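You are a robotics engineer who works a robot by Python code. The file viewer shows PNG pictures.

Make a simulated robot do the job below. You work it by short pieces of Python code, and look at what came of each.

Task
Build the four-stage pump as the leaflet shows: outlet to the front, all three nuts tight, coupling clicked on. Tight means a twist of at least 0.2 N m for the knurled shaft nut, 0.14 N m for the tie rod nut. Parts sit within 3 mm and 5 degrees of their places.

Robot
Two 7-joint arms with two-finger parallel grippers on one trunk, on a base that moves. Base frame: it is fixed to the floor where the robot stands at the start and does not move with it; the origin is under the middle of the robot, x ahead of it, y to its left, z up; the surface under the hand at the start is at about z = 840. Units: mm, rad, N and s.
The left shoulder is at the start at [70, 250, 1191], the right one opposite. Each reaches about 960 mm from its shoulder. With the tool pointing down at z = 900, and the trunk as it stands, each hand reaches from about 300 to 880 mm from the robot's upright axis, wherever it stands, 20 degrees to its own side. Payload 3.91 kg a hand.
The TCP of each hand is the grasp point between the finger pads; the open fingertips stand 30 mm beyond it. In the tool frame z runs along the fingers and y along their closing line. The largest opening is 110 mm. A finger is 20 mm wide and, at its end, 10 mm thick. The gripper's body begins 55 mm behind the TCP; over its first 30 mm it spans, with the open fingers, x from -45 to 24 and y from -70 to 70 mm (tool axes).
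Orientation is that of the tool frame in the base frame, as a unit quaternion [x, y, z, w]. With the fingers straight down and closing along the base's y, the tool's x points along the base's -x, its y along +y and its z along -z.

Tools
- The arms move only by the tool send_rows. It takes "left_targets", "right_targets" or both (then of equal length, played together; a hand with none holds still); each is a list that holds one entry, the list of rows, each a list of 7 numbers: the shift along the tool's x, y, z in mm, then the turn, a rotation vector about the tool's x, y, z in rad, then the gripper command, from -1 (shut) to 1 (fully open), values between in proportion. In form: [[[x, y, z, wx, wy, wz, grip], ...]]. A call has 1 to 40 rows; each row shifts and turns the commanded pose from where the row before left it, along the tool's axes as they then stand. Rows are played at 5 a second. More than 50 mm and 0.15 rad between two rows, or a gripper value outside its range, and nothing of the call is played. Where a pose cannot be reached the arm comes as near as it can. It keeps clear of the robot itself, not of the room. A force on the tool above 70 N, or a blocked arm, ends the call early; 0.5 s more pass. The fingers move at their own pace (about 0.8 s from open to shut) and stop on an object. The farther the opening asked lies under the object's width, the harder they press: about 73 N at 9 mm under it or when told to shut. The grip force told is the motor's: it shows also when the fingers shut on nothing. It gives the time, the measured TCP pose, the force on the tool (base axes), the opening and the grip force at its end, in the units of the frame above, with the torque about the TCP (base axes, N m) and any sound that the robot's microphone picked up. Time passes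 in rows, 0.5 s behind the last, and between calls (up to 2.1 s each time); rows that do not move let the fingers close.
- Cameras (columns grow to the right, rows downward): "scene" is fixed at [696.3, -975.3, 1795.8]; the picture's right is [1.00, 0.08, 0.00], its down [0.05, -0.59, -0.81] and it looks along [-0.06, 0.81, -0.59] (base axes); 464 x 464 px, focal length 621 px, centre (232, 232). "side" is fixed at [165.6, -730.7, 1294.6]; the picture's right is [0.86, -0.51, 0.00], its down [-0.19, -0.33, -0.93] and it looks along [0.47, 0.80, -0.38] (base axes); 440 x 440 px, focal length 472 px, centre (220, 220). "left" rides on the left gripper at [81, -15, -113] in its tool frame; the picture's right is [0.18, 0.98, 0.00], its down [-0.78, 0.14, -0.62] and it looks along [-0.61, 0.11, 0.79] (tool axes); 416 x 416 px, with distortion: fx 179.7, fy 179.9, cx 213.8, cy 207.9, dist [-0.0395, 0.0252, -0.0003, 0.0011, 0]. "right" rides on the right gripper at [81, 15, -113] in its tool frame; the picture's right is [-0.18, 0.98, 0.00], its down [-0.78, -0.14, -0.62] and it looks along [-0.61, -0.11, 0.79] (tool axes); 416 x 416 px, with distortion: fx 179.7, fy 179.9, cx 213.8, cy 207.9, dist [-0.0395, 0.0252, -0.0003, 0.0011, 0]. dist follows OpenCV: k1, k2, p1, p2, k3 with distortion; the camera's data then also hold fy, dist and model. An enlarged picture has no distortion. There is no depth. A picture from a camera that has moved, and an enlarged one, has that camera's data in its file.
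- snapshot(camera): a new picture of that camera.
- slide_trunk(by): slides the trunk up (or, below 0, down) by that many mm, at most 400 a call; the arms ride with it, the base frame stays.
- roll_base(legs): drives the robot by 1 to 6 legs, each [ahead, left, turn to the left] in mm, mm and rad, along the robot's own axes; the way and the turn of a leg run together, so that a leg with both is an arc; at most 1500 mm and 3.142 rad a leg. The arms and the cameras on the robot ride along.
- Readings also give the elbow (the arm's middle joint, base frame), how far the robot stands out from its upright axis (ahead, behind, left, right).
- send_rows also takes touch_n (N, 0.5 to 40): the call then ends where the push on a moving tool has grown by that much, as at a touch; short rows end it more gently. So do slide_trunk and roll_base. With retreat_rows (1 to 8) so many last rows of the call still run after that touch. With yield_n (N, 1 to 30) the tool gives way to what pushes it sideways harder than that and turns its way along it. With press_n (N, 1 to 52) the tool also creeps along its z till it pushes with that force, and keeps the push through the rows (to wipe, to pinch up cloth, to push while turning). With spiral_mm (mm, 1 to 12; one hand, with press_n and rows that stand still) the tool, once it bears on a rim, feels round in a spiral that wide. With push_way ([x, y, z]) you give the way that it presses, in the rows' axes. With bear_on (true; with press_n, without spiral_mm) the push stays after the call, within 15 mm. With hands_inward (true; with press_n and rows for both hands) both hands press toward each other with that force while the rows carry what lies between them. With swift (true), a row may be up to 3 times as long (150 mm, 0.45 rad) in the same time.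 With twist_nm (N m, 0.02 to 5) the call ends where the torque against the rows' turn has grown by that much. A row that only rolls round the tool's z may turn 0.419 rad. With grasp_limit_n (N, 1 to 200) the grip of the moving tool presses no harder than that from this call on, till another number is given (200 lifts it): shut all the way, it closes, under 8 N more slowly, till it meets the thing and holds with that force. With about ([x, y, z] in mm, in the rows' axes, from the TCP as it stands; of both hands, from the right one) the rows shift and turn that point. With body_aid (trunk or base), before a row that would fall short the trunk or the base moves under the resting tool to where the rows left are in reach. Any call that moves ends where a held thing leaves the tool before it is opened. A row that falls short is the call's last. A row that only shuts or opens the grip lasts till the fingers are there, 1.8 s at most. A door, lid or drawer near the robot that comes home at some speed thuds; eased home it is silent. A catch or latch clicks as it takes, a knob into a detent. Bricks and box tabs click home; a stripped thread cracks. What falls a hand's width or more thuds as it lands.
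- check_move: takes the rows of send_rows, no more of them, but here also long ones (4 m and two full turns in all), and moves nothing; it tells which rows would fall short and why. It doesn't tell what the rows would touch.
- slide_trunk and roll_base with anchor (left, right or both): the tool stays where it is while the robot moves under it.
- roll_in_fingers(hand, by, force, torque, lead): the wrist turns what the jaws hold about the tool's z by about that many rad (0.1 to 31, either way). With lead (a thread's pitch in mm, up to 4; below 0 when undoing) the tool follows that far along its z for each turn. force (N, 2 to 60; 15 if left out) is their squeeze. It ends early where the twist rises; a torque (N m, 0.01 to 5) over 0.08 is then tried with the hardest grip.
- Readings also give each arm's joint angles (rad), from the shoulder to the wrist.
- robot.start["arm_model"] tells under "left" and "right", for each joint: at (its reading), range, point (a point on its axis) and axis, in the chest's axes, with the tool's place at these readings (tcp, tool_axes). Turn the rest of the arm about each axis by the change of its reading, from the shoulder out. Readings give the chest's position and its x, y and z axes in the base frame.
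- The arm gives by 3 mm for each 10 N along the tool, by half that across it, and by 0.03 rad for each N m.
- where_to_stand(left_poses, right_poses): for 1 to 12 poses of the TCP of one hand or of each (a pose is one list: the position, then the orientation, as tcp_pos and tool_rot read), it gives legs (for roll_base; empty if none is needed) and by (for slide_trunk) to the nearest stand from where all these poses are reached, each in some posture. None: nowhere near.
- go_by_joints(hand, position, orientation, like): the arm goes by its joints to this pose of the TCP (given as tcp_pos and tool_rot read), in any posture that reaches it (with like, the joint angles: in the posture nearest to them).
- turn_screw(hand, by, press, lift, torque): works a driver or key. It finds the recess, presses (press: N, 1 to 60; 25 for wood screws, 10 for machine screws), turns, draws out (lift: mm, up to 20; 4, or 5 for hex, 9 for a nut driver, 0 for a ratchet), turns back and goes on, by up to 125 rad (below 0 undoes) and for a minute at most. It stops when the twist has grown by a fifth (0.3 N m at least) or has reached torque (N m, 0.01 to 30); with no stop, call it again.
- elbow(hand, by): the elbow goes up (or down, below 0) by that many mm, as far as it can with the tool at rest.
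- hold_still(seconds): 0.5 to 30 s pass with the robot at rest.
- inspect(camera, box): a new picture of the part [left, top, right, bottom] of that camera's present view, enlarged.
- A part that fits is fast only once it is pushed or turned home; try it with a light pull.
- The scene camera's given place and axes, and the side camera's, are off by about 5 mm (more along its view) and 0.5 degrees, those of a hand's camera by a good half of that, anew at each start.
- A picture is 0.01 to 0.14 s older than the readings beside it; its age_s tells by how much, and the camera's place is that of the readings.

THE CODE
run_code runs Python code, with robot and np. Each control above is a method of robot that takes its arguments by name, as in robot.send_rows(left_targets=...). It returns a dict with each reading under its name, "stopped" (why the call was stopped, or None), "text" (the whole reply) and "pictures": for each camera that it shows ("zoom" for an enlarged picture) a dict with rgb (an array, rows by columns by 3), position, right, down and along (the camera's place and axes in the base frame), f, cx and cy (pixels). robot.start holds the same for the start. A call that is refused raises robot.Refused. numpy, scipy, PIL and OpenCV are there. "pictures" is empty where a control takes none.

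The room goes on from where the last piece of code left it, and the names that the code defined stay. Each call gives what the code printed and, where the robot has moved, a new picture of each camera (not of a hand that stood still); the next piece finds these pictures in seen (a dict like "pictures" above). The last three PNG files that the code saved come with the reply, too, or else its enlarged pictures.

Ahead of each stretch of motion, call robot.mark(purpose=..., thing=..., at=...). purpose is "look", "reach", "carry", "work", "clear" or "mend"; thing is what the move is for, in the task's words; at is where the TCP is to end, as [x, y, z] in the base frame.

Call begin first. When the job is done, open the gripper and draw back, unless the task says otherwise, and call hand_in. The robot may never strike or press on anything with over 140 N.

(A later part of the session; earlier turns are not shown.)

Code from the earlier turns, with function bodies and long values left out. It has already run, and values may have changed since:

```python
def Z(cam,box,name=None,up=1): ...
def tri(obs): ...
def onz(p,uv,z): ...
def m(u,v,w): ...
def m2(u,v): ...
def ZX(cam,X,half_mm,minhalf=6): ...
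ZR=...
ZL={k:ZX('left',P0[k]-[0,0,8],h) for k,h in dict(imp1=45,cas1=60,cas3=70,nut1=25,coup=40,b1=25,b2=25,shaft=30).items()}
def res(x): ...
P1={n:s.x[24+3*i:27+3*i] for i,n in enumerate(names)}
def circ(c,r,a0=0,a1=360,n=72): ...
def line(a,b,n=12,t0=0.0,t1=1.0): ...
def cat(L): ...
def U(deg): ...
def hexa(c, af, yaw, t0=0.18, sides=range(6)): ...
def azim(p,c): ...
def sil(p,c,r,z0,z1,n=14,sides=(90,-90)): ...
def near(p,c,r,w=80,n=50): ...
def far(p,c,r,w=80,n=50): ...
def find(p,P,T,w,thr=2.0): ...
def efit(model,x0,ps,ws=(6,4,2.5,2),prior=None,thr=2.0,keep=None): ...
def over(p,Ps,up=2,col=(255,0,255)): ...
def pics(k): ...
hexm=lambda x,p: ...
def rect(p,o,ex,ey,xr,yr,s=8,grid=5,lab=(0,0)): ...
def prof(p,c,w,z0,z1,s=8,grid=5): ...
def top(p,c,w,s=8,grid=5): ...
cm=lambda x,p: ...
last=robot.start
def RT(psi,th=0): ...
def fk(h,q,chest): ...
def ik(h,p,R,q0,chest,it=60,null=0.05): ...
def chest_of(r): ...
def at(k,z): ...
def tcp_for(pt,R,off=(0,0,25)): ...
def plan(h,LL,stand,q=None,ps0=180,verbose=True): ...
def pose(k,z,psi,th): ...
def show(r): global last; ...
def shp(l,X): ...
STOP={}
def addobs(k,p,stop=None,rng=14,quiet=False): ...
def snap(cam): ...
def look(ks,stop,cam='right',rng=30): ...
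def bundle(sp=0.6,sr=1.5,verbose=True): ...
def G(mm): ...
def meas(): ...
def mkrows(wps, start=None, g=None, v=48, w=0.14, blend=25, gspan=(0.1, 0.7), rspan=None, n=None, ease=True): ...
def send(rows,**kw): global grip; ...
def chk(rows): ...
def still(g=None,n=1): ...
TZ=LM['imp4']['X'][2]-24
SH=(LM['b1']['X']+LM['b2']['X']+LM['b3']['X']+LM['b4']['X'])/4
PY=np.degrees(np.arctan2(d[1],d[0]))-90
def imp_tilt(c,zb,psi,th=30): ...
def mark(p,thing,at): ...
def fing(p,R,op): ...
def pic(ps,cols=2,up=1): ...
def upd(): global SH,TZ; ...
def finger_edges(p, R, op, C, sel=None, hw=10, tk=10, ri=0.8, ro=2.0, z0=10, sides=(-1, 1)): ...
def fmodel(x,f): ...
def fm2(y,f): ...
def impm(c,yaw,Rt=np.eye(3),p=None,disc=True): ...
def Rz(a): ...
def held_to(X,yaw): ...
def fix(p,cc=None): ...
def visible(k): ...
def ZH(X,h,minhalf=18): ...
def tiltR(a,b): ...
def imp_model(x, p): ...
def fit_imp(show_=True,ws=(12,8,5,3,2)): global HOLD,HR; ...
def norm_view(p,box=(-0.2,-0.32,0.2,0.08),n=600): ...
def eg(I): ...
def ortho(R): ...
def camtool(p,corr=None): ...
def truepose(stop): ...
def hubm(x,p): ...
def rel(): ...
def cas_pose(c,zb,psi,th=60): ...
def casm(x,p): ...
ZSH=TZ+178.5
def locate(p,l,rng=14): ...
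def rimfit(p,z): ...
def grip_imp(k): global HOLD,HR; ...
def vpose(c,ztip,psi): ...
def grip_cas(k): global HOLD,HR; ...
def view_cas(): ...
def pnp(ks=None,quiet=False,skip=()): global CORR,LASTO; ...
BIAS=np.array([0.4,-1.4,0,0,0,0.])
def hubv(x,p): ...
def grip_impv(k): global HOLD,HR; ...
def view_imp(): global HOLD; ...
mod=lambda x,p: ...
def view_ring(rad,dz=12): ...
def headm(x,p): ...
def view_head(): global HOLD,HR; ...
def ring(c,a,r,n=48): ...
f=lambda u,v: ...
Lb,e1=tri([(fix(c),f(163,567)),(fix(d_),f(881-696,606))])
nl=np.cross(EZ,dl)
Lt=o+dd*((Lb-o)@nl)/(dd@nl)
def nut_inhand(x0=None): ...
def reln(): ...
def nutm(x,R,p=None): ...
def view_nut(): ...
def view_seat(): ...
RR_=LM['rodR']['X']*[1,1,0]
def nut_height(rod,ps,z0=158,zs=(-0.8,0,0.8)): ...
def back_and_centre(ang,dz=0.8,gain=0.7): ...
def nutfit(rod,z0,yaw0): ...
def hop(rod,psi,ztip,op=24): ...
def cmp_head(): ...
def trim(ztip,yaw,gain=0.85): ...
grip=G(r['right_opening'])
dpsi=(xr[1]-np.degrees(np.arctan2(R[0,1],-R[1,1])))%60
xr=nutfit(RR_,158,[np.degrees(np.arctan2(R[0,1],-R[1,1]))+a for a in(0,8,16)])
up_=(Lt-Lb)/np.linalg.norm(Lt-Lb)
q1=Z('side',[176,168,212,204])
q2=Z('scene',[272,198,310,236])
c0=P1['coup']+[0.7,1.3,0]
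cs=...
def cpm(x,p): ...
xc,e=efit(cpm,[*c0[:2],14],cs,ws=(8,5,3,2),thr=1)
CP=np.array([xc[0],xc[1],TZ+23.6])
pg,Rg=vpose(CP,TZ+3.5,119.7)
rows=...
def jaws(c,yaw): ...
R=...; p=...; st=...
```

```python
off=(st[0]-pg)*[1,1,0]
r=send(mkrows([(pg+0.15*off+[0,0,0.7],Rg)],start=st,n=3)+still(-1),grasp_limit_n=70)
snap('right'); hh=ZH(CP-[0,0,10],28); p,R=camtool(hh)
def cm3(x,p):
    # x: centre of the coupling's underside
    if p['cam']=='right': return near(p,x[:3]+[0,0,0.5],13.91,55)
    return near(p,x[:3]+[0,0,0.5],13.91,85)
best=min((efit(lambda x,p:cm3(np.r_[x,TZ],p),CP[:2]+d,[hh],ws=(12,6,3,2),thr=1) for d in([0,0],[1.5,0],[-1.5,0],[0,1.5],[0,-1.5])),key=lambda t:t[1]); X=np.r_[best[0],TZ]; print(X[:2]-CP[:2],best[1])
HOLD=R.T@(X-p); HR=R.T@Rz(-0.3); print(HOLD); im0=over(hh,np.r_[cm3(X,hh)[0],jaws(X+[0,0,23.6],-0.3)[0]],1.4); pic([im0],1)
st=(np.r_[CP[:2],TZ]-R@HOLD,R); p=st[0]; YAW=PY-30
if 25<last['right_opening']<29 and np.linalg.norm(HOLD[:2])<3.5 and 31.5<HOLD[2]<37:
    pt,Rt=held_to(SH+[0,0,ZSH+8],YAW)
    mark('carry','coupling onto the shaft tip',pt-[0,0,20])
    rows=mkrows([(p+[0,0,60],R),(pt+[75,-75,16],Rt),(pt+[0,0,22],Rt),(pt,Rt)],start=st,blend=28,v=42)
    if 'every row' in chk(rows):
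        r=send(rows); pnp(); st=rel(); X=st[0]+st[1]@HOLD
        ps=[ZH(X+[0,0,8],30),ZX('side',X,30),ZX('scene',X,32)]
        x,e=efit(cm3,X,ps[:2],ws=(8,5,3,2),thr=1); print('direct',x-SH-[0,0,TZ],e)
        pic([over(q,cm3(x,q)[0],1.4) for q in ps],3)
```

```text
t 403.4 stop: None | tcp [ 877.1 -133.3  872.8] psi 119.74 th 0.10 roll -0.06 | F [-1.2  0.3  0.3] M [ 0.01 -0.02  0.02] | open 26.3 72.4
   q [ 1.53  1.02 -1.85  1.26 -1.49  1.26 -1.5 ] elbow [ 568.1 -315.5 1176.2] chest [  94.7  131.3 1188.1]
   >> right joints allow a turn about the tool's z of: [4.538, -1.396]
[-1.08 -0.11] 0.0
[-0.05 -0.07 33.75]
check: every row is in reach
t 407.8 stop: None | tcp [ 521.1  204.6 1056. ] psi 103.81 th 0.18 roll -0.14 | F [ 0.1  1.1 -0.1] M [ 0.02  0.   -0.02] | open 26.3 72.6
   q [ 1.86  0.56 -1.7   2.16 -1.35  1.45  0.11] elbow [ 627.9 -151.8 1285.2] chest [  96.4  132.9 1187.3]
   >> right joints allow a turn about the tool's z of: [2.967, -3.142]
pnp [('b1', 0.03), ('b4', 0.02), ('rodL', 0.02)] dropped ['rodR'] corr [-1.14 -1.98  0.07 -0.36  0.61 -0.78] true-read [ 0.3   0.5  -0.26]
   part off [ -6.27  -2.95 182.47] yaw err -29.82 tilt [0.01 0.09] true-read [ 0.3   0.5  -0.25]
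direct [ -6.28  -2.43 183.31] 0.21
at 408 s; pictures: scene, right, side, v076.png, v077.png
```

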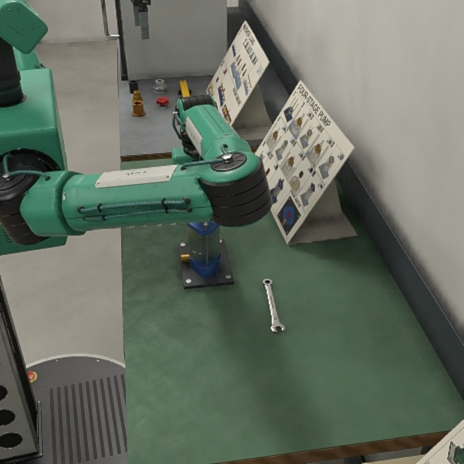

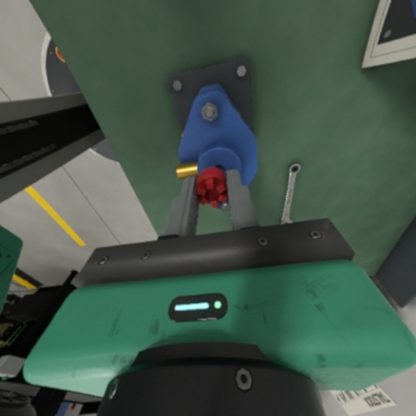

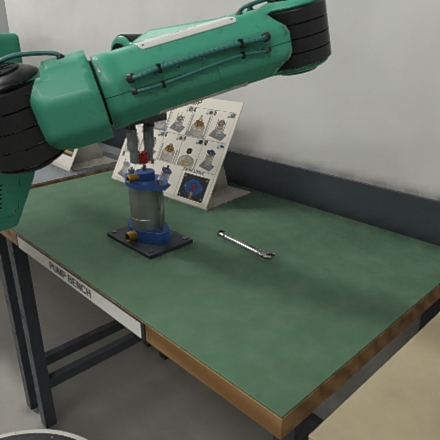

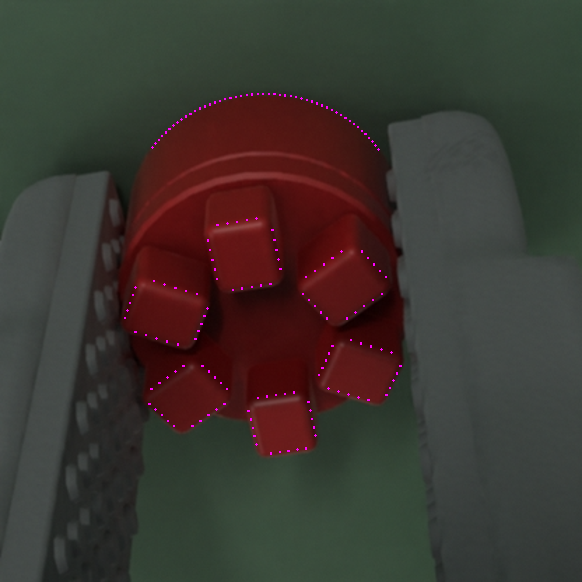

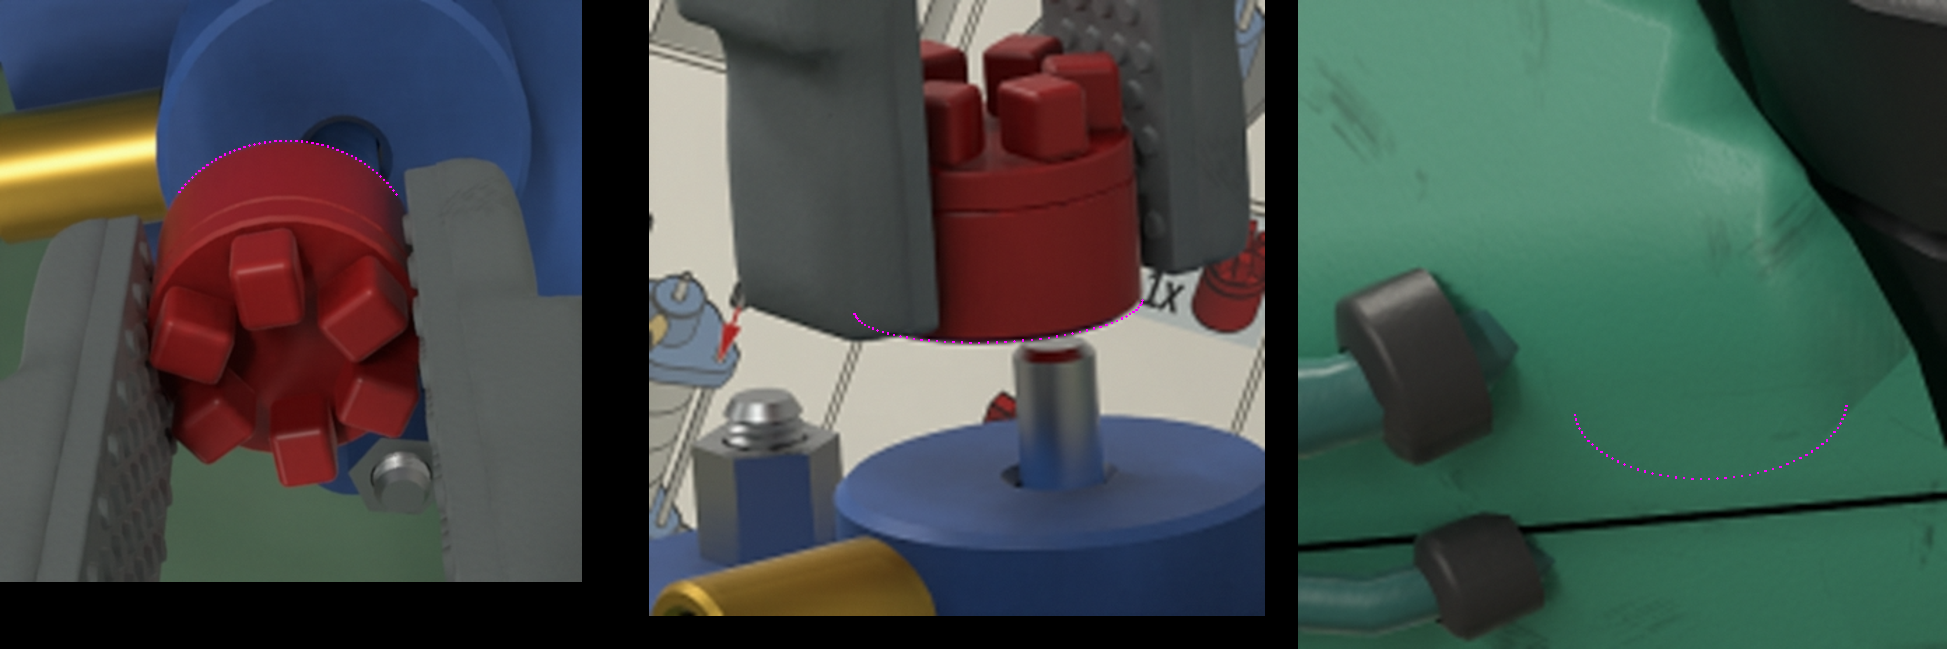

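```python
HOLD=st[1].T@(x-st[0]); print(HOLD)
off=(x-SH)*[1,1,0]
r=send(mkrows([held_to(SH+0.08*off+[0,0,TZ+182],YAW)],start=st,n=3),touch_n=5); st=rel()
def view_cp():
    X=st[0]+st[1]@HOLD; ps=[ZH(X+[0,0,8],30),ZX('side',X,30)]
    x,e=efit(cm3,X,ps,ws=(5,3,2),thr=1); print('direct',x-SH-[0,0,TZ],e); pic([over(q,cm3(x,q)[0],1.4) for q in ps],2); return x
x=view_cp()
```

```text
[ 0.45  0.04 32.9 ]
t 409.1 stop: None | tcp [ 527.1  207.7 1056.1] psi 103.81 th 0.18 roll -0.14 | F [ 0.1  0.4 -0.9] M [ 0.01 -0.01  0.01] | open 26.3 73.2
   q [ 1.85  0.56 -1.7   2.14 -1.36  1.46  0.09] elbow [ 622.6 -147.6 1280.7] chest [  96.4  132.9 1187.3]
   >> right joints allow a turn about the tool's z of: [2.967, -3.142]
pnp [('b1', 0.02), ('b4', 0.01), ('rodL', 0.01)] dropped ['rodR', 'shaft'] corr [ 0.27 -2.29  0.18  0.11  0.86  0.29] true-read [ 1.38  0.25 -1.04]
   part off [  0.8    0.42 182.63] yaw err -29.83 tilt [0.01 0.1 ] true-read [ 1.38  0.25 -1.04]
direct [  0.72   0.43 182.65] 0.02
at 409 s; pictures: scene, right, side, v078.png
```

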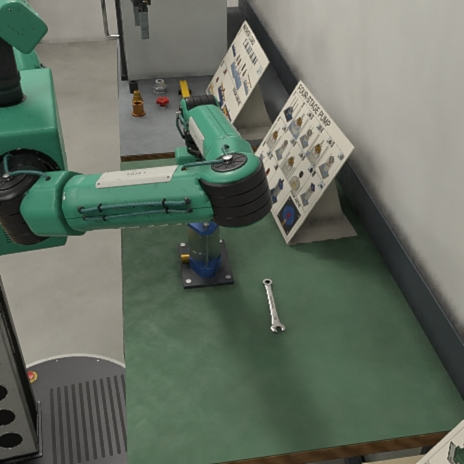

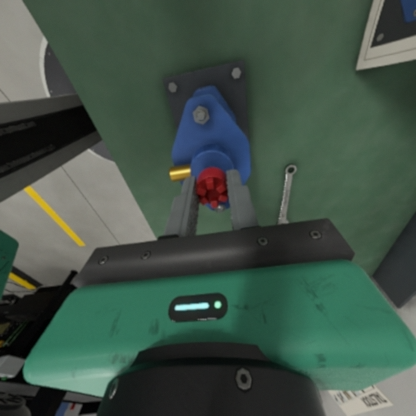

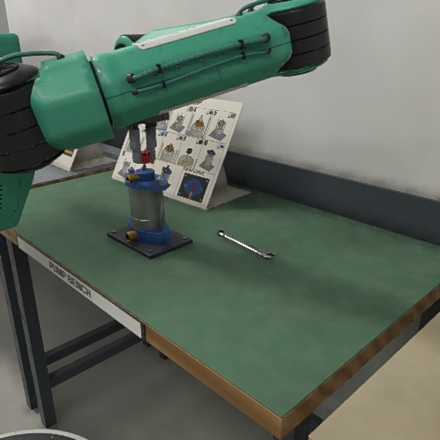

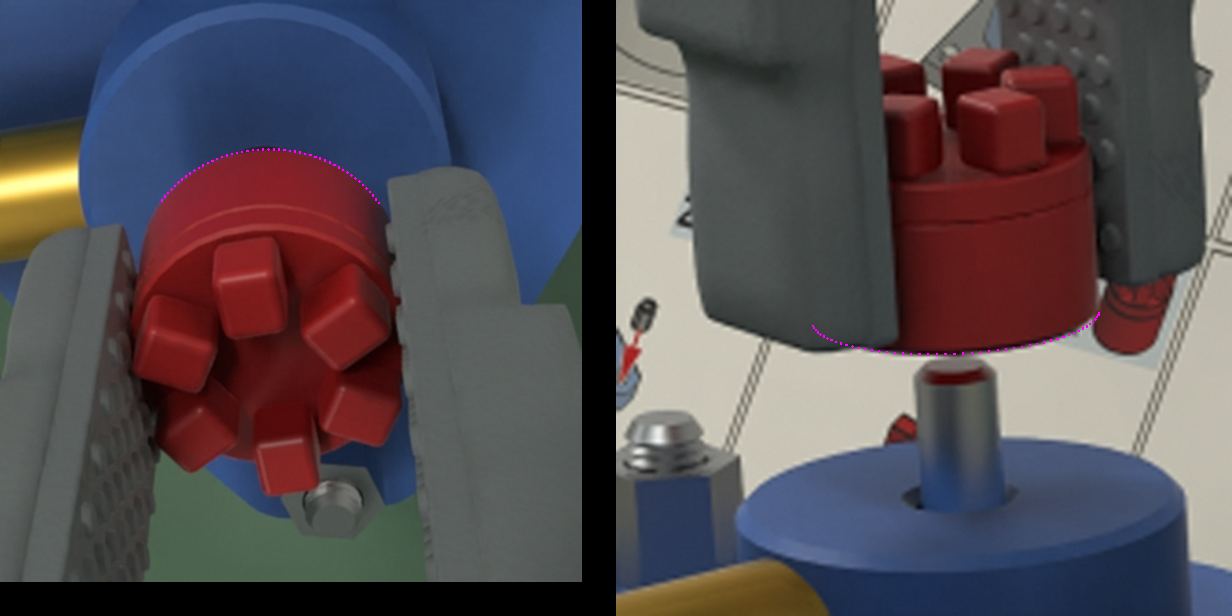

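```python
off=(x-SH)*[1,1,0]
r=send(mkrows([held_to(SH+0.15*off+[0,0,TZ+181],YAW),held_to(SH+0.15*off+[0,0,TZ+161],YAW)],start=st,n=12,blend=0,ease=False),touch_n=8)
st=rel(); x=view_cp()
```

```text
t 411.1 stop: stopped in row 7 (right hand): the force on the tool changed by as much as was asked; the commanded pose now lies on the row's line, as far along as the tool got | tcp [ 526.7  207.  1047.6] psi 103.65 th 0.07 roll 0.09 | F [-1.8 -0.8  2.3] M [-0.04  0.06  0.02] | open 26.3 73.0
   q [ 1.85  0.56 -1.71  2.15 -1.37  1.45  0.1 ] elbow [ 626.8 -148.8 1278.4] chest [  95.   132.7 1186.5]
   >> right joints allow a turn about the tool's z of: [2.967, -3.142]
   >> stopped in row 7 (right hand): the force on the tool changed by as much as was asked; the commanded pose now lies on the row's line, as far along as the tool got
pnp [('b1', 0.02), ('b4', 0.01), ('rodL', 0.02)] dropped ['shaft'] corr [ 0.75 -1.53  0.15 -1.77  0.24 -0.44] true-read [1.3  0.65 1.18]
   part off [  0.48   0.04 176.35] yaw err -29.80 tilt [-0.13 -0.19] true-read [1.3  0.65 1.18]
direct [  0.36   0.14 176.52] 0.22
at 411 s; pictures: scene, right, side, v079.png
```

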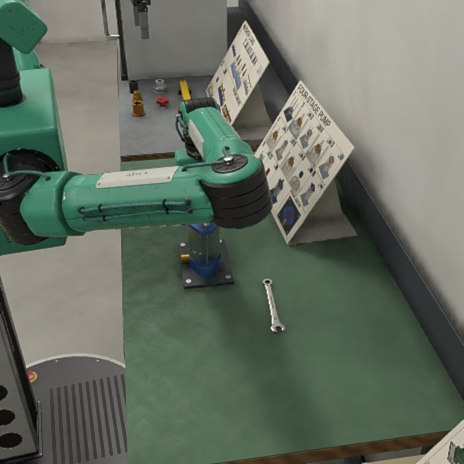

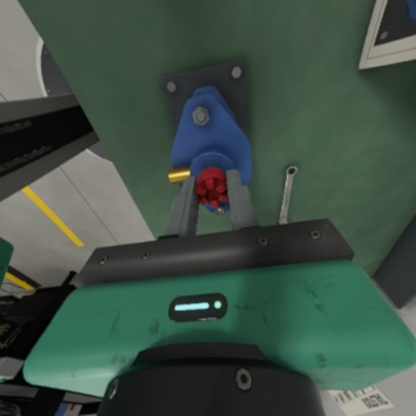

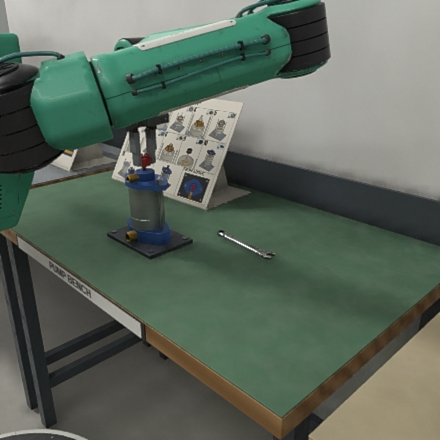

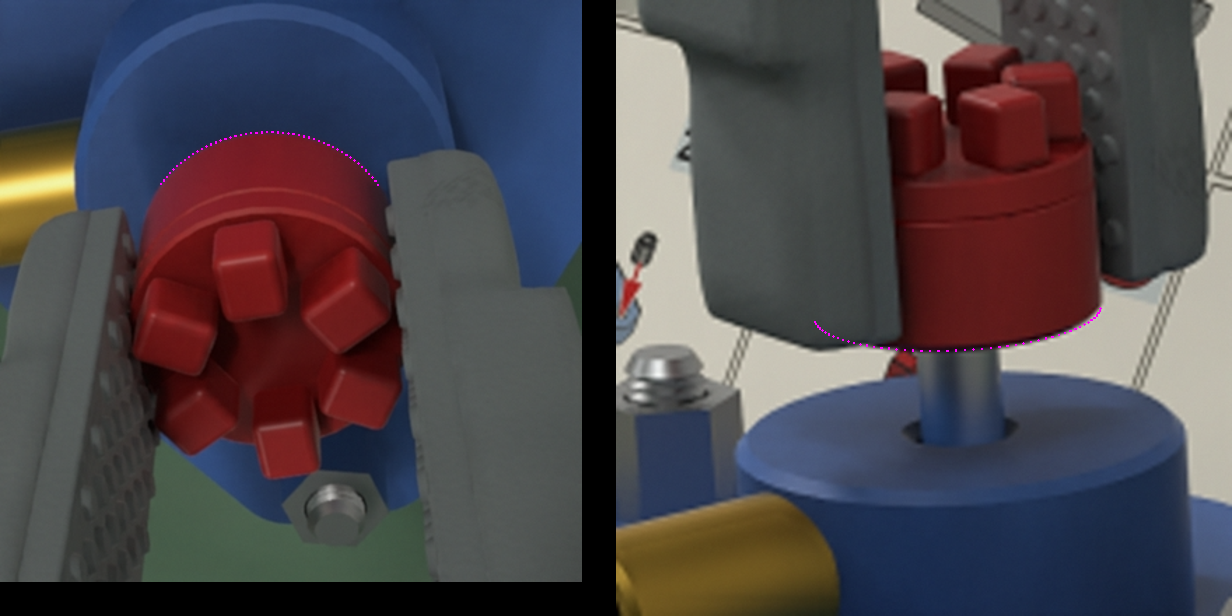

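```python
p,R=st
mark('work','press the coupling on till it clicks',p-[0,0,11])
r=send(mkrows([(p+[-0.3,-0.1,-21],R)],start=st,n=16,ease=False),touch_n=35)
st=rel(); x=view_cp()
```

```text
t 414.6 stop: None | tcp [ 527.5  207.5 1037.5] psi 103.81 th 0.05 roll 0.25 | F [-4.6 -3.6 24.8] M [-0.11  0.1   0.  ] | open 26.3 72.9
   q [ 1.82  0.56 -1.72  2.15 -1.41  1.44  0.1 ] elbow [ 632.2 -144.4 1269.9] chest [  92.9  132.2 1186.7]
   >> right joints allow a turn about the tool's z of: [3.316, -3.142]
   >> heard: snap
pnp [('b1', 0.03), ('b4', 0.02), ('rodL', 0.0)] dropped ['rodR'] corr [ 1.12 -2.16  0.98 -0.21  1.02 -0.4 ] true-read [ 0.16 -0.12 -0.18]
   part off [  0.21  -0.13 164.88] yaw err -29.76 tilt [ 0.04 -0.31] true-read [ 0.16 -0.12 -0.18]
direct [  0.16  -0.15 164.84] 0.17
at 415 s; pictures: scene, right, side, v080.png
```

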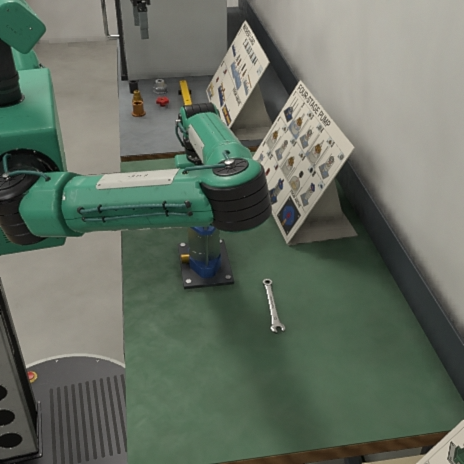

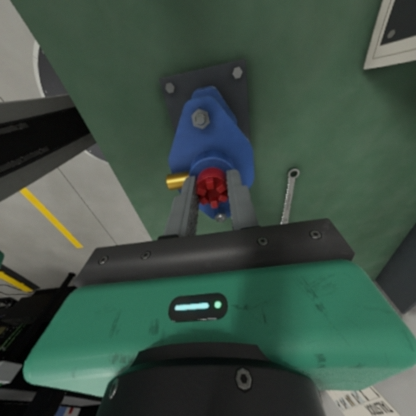

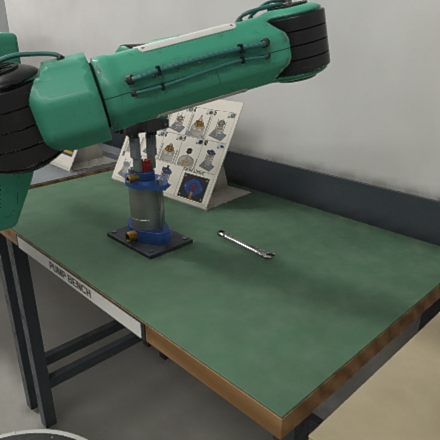

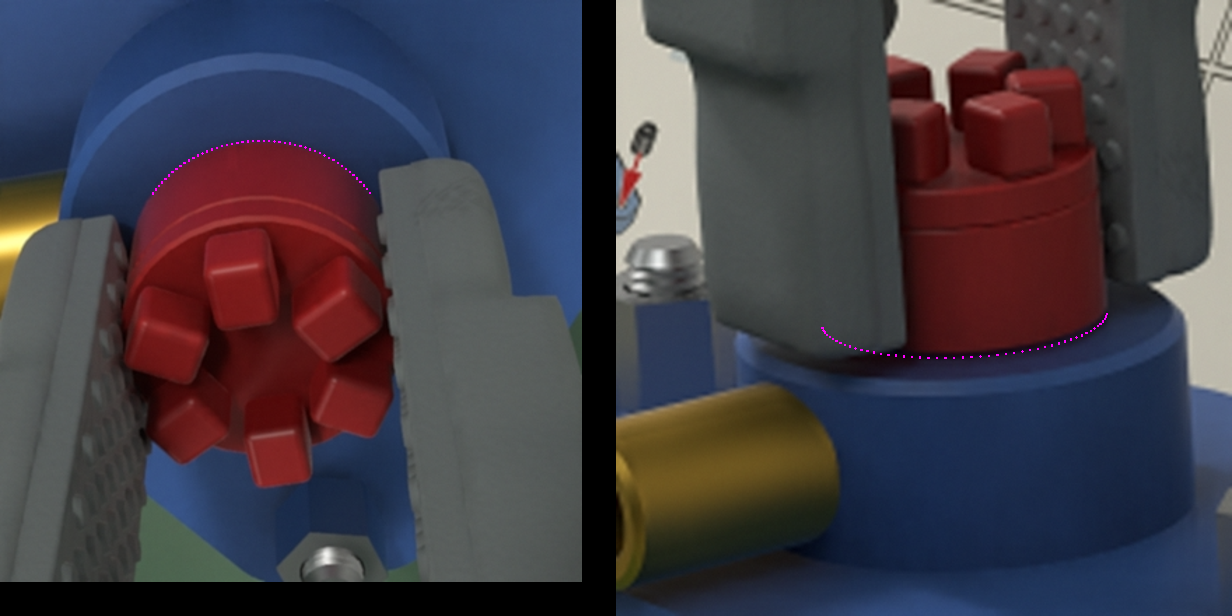

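```python
p,R=st
r=send(mkrows([(p+[0,0,11.8],R)],start=st,n=5,ease=False)+still(n=2))
st=rel(); x=view_cp()
```

```text
t 416.1 stop: None | tcp [ 527.6  207.7 1037.7] psi 103.97 th -0.25 roll 0.05 | F [-3.5 -3.  -4.6] M [-0.09  0.12 -0.03] | open 26.3 72.9
   q [ 1.83  0.56 -1.72  2.15 -1.4   1.45  0.1 ] elbow [ 632.5 -146.6 1272.5] chest [  95.2  131.5 1188. ]
   >> right joints allow a turn about the tool's z of: [2.967, -3.142]
pnp [('b1', 0.03), ('b4', 0.01), ('rodL', 0.02)] dropped ['shaft'] corr [ 0.09 -2.08 -0.76 -0.92 -0.1  -0.6 ] true-read [ 0.12 -0.13 -0.24]
   part off [  0.12  -0.16 165.02] yaw err -29.76 tilt [-0.35 -0.03] true-read [ 0.12 -0.13 -0.24]
direct [  0.05   0.11 165.57] 0.08
at 416 s; pictures: scene, side, v081.png
```

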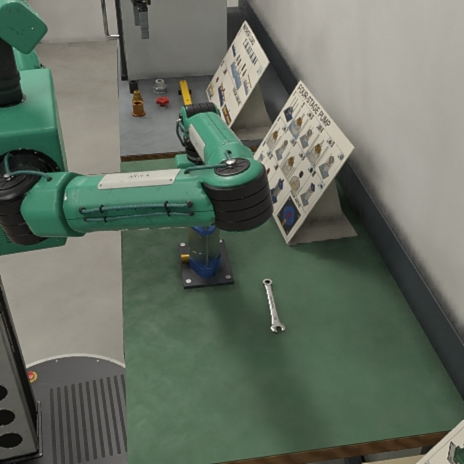

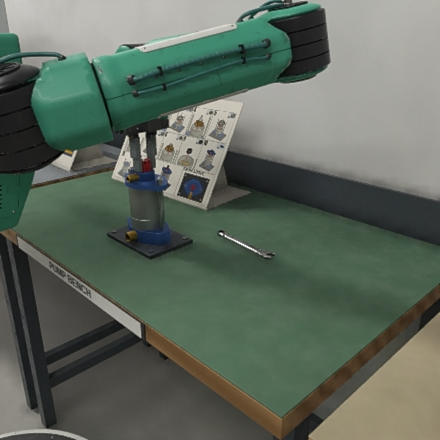

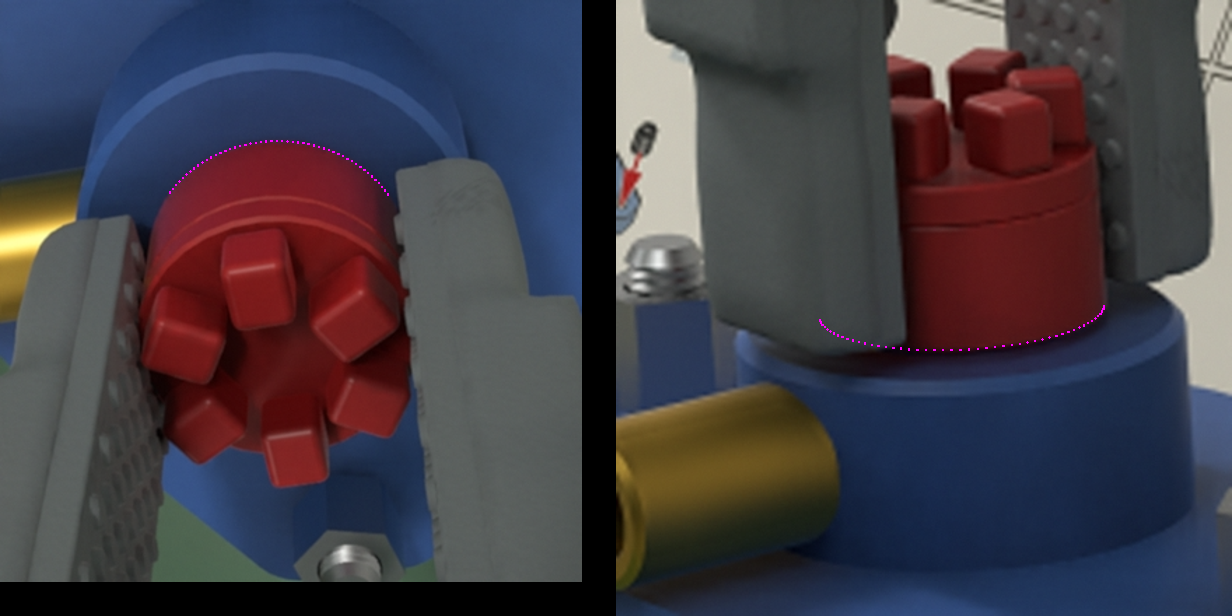

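```python
p,R=st
print(p,R)
rows=mkrows([(p+[0,0,70],R),(p+[0,-90,150],R)],start=st,g=1.0,gspan=(0.4,0.8))
print(np.round(rows,2))
print(chk(rows))
print(G(44), still(G(44)))
```

```text
[ 527.72  207.57 1037.46] [[-0.24  0.97 -0.  ]
 [ 0.97  0.24 -0.  ]
 [-0.   -0.   -1.  ]]
[[ -0.06  -0.02 -15.48   0.     0.     0.    -1.  ]
 [ -0.28  -0.08 -32.76   0.     0.     0.    -1.  ]
 [-18.37  -4.53 -38.4    0.     0.     0.    -0.5 ]
 [-34.09  -8.39 -31.05   0.     0.     0.     0.33]
 [-23.91  -5.89 -21.71   0.     0.     0.     1.  ]
 [-11.27  -2.78 -10.23   0.     0.     0.     1.  ]]
check: every row is in reach
every row is in reach
-0.19999999999999996 [[0, 0, 0, 0, 0, 0, -0.19999999999999996]]
at 416 s; pictures: scene, side
```

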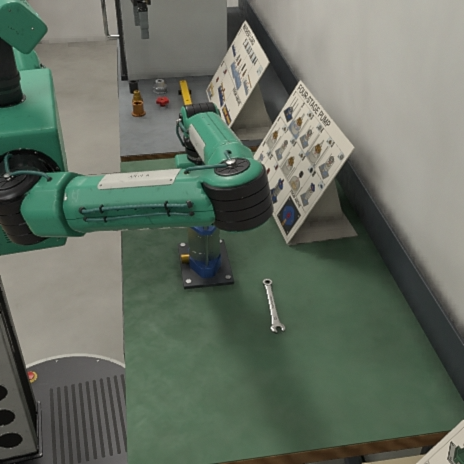

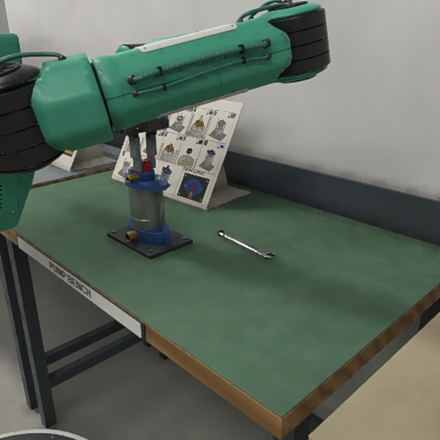

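```python
p,R=st
mark('clear','coupling',p+[0,-90,150])
r=send(still(G(44)))
print(grip)
rows=mkrows([(p+[0,0,70],R),(p+[0,-90,150],R)],start=(p,R),g=1.0,gspan=(0.4,0.8))
print(np.round(rows,2))
assert rows[0][6]>-0.3
r=send(rows)
print(r['text'] if isinstance(r,dict) else r)
```

```text
t 417.1 stop: None | tcp [ 526.9  207.  1038.1] psi 103.90 th -0.39 roll -0.13 | F [-0.7  0.1  0.4] M [ 0.   -0.03  0.01] | open 43.9 0.1
   q [ 1.83  0.56 -1.72  2.15 -1.39  1.45  0.1 ] elbow [ 632.8 -143.8 1270.5] chest [  95.6  132.9 1185.3]
   >> right joints allow a turn about the tool's z of: [2.967, -3.142]
-0.19999999999999996
[[ -0.06  -0.02 -15.48   0.     0.     0.    -0.2 ]
 [ -0.28  -0.08 -32.76   0.     0.     0.    -0.2 ]
 [-18.37  -4.53 -38.4    0.     0.     0.     0.1 ]
 [-34.09  -8.39 -31.05   0.     0.     0.     0.6 ]
 [-23.91  -5.89 -21.71   0.     0.     0.     1.  ]
 [-11.27  -2.78 -10.23   0.     0.     0.     1.  ]]
t 418.7 stop: None | tcp [ 528.9  114.6 1192. ] psi 103.49 th 0.19 roll 0.43 | F [ 0.5 -0.3 -0.8] M [ 0.   -0.04  0.  ] | open 109.7 0.1
   q [ 2.06  0.81 -1.52  2.19 -1.06  1.7  -0.04] elbow [ 577.6 -250.  1325.1] chest [  95.2  131.6 1187.4]
   >> right joints allow a turn about the tool's z of: [3.491, -2.967]
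t: 418.7
left_tcp_pos: [302.5, 714.7, 1273.3]
left_tool_rot: [-0.176, 0.984, -0.002, -0.001]
left_ft_force: [-0.1, -0.9, 0.0]
left_moment: [-0.01, 0.01, -0.04]
left_opening: 110.5
left_grasp_force: 0.0
left_joint angles: [0.178, 2.079, 0.206, 1.89, 2.183, -1.752, 0.386]
left_elbow: [-62.3, 710.3, 1386.3]
right_tcp_pos: [528.9, 114.6, 1192.0]
right_tool_rot: [0.619, 0.785, 0.004, 0.001]
right_ft_force: [0.5, -0.3, -0.8]
right_moment: [0.0, -0.04, 0.0]
right_opening: 109.7
right_grasp_force: 0.1
right_joint angles: [2.063, 0.808, -1.518, 2.185, -1.063, 1.695, -0.035]
right_elbow: [577.6, -250.0, 1325.1]
right joints allow a turn about the tool's z of: [3.491, -2.967]
trunk travel left (down, up): [-622.0, 318.0]
robot x, y, heading: [90.2, 129.6, 0.355]
stands out: [474.0, 290.0, 682.0, 595.0]
chest position: [95.2, 131.6, 1187.4]
chest axes: [[0.9384, 0.3454, -0.0024], [-0.3454, 0.9384, -0.0007], [0.0021, 0.0015, 1.0]]
at 419 s; pictures: scene, right, side
```

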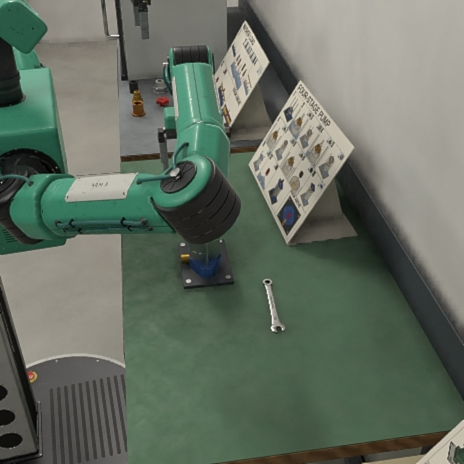

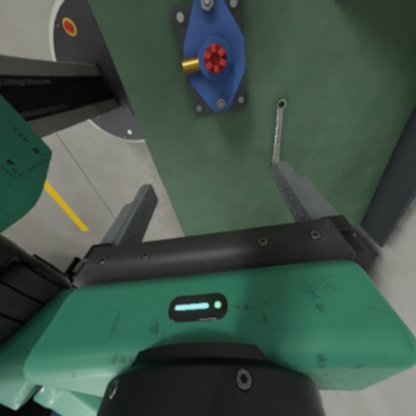

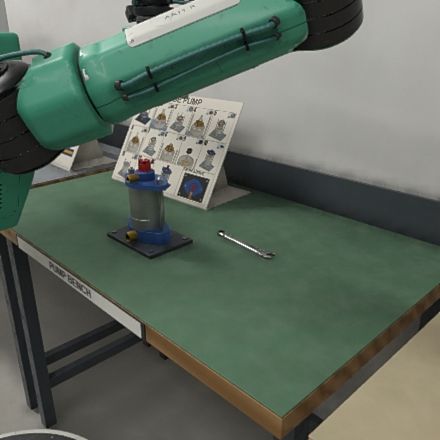

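```python
a=robot.inspect(camera='side',box=[95,150,205,260])['pictures']['zoom']['rgb']
b=robot.inspect(camera='right',box=[150,0,280,130])['pictures']['zoom']['rgb']
c=robot.inspect(camera='scene',box=[215,75,385,245])['pictures']['zoom']['rgb']
from PIL import Image
for n,im in (('fa',a),('fb',b),('fc',c)):
    Image.fromarray(np.asarray(im).astype('uint8')).resize((900,900),Image.LANCZOS).save(n+'.png')
```

```text
at 419 s; pictures: fa.png, fb.png, fc.png
```

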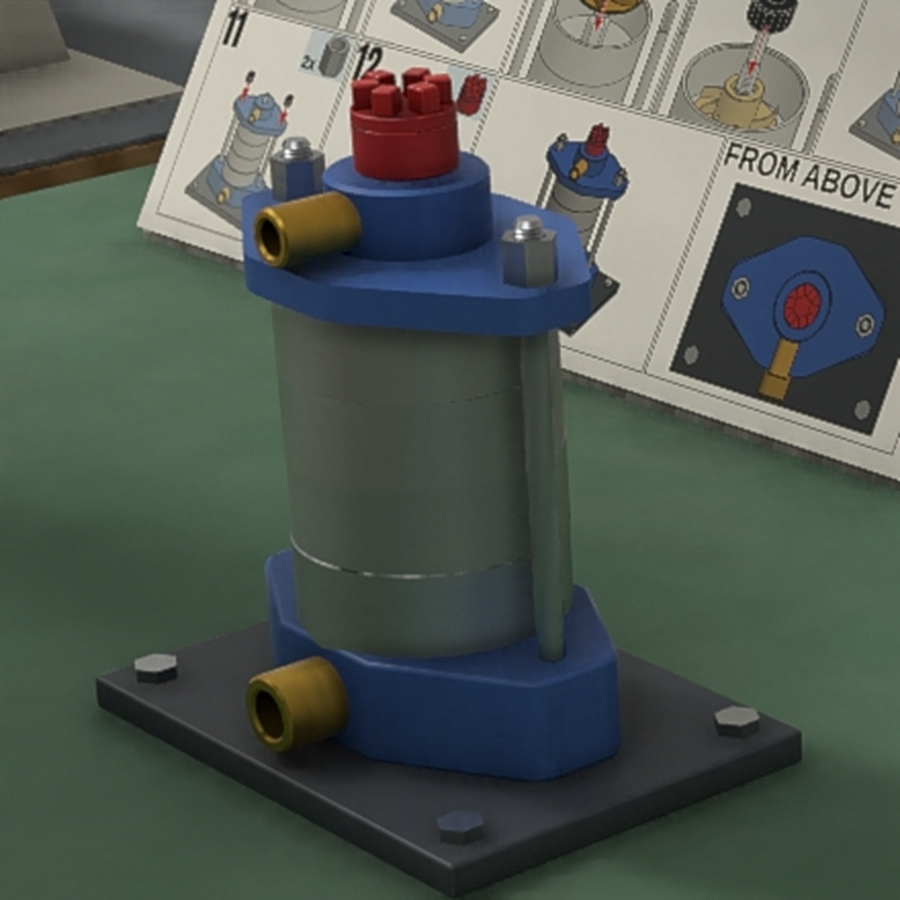

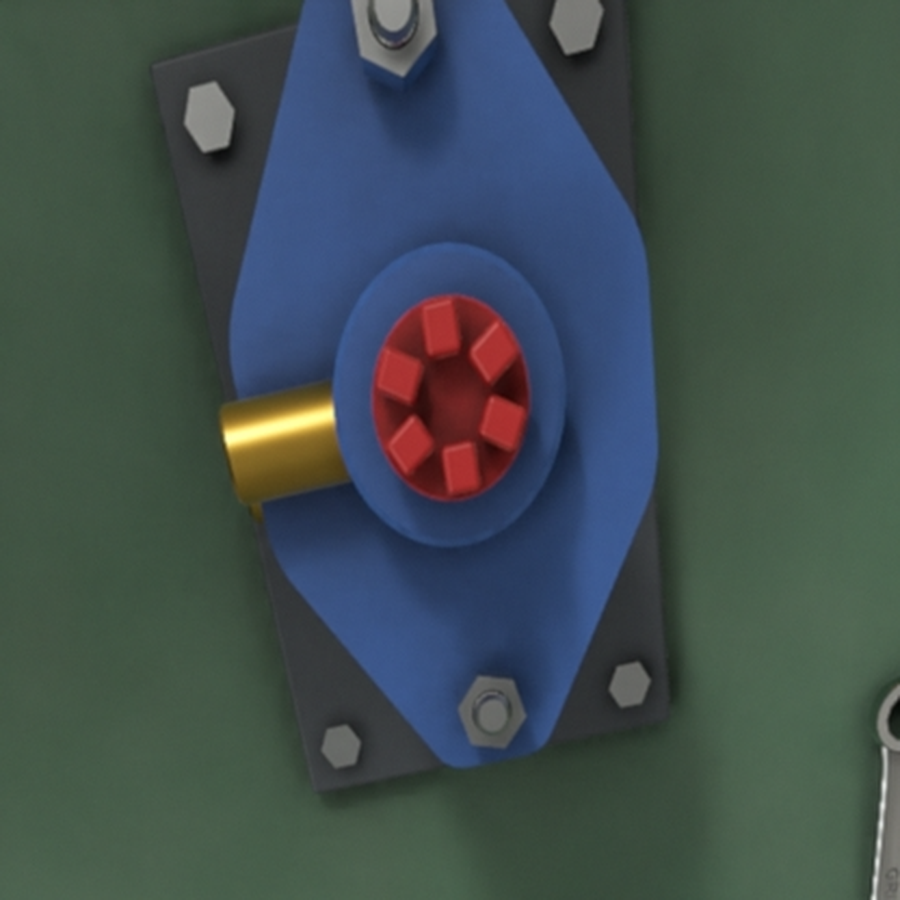

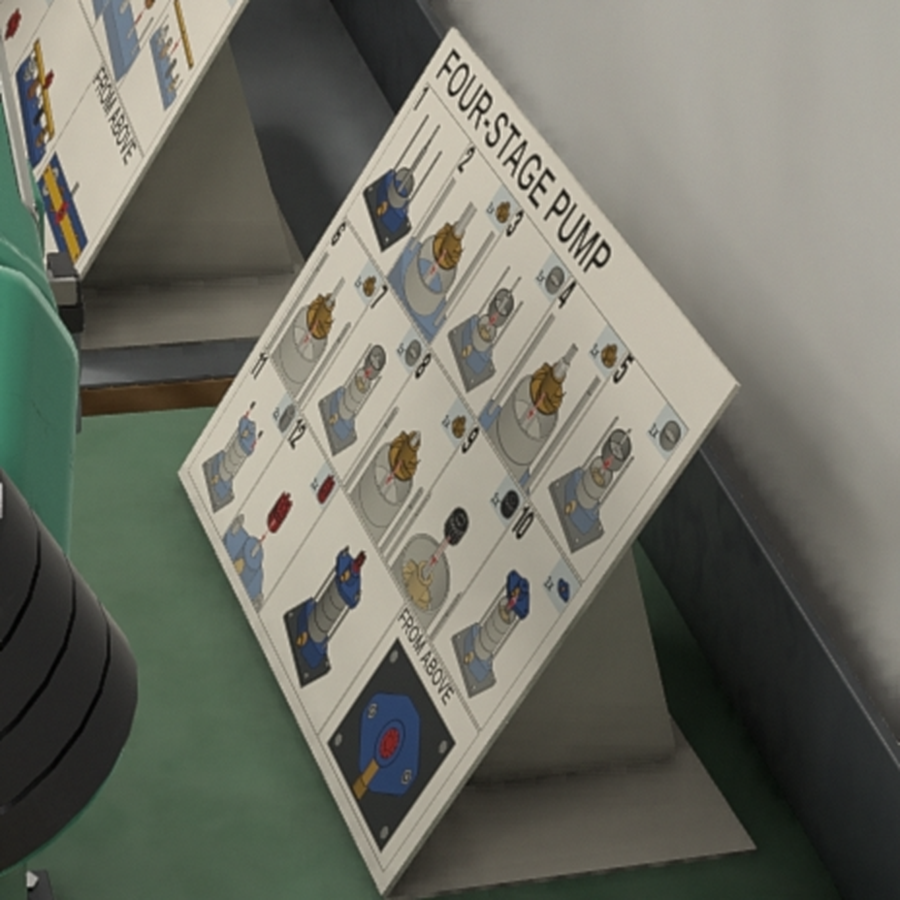

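Request:
hand_in()

```text
Handed in.
```

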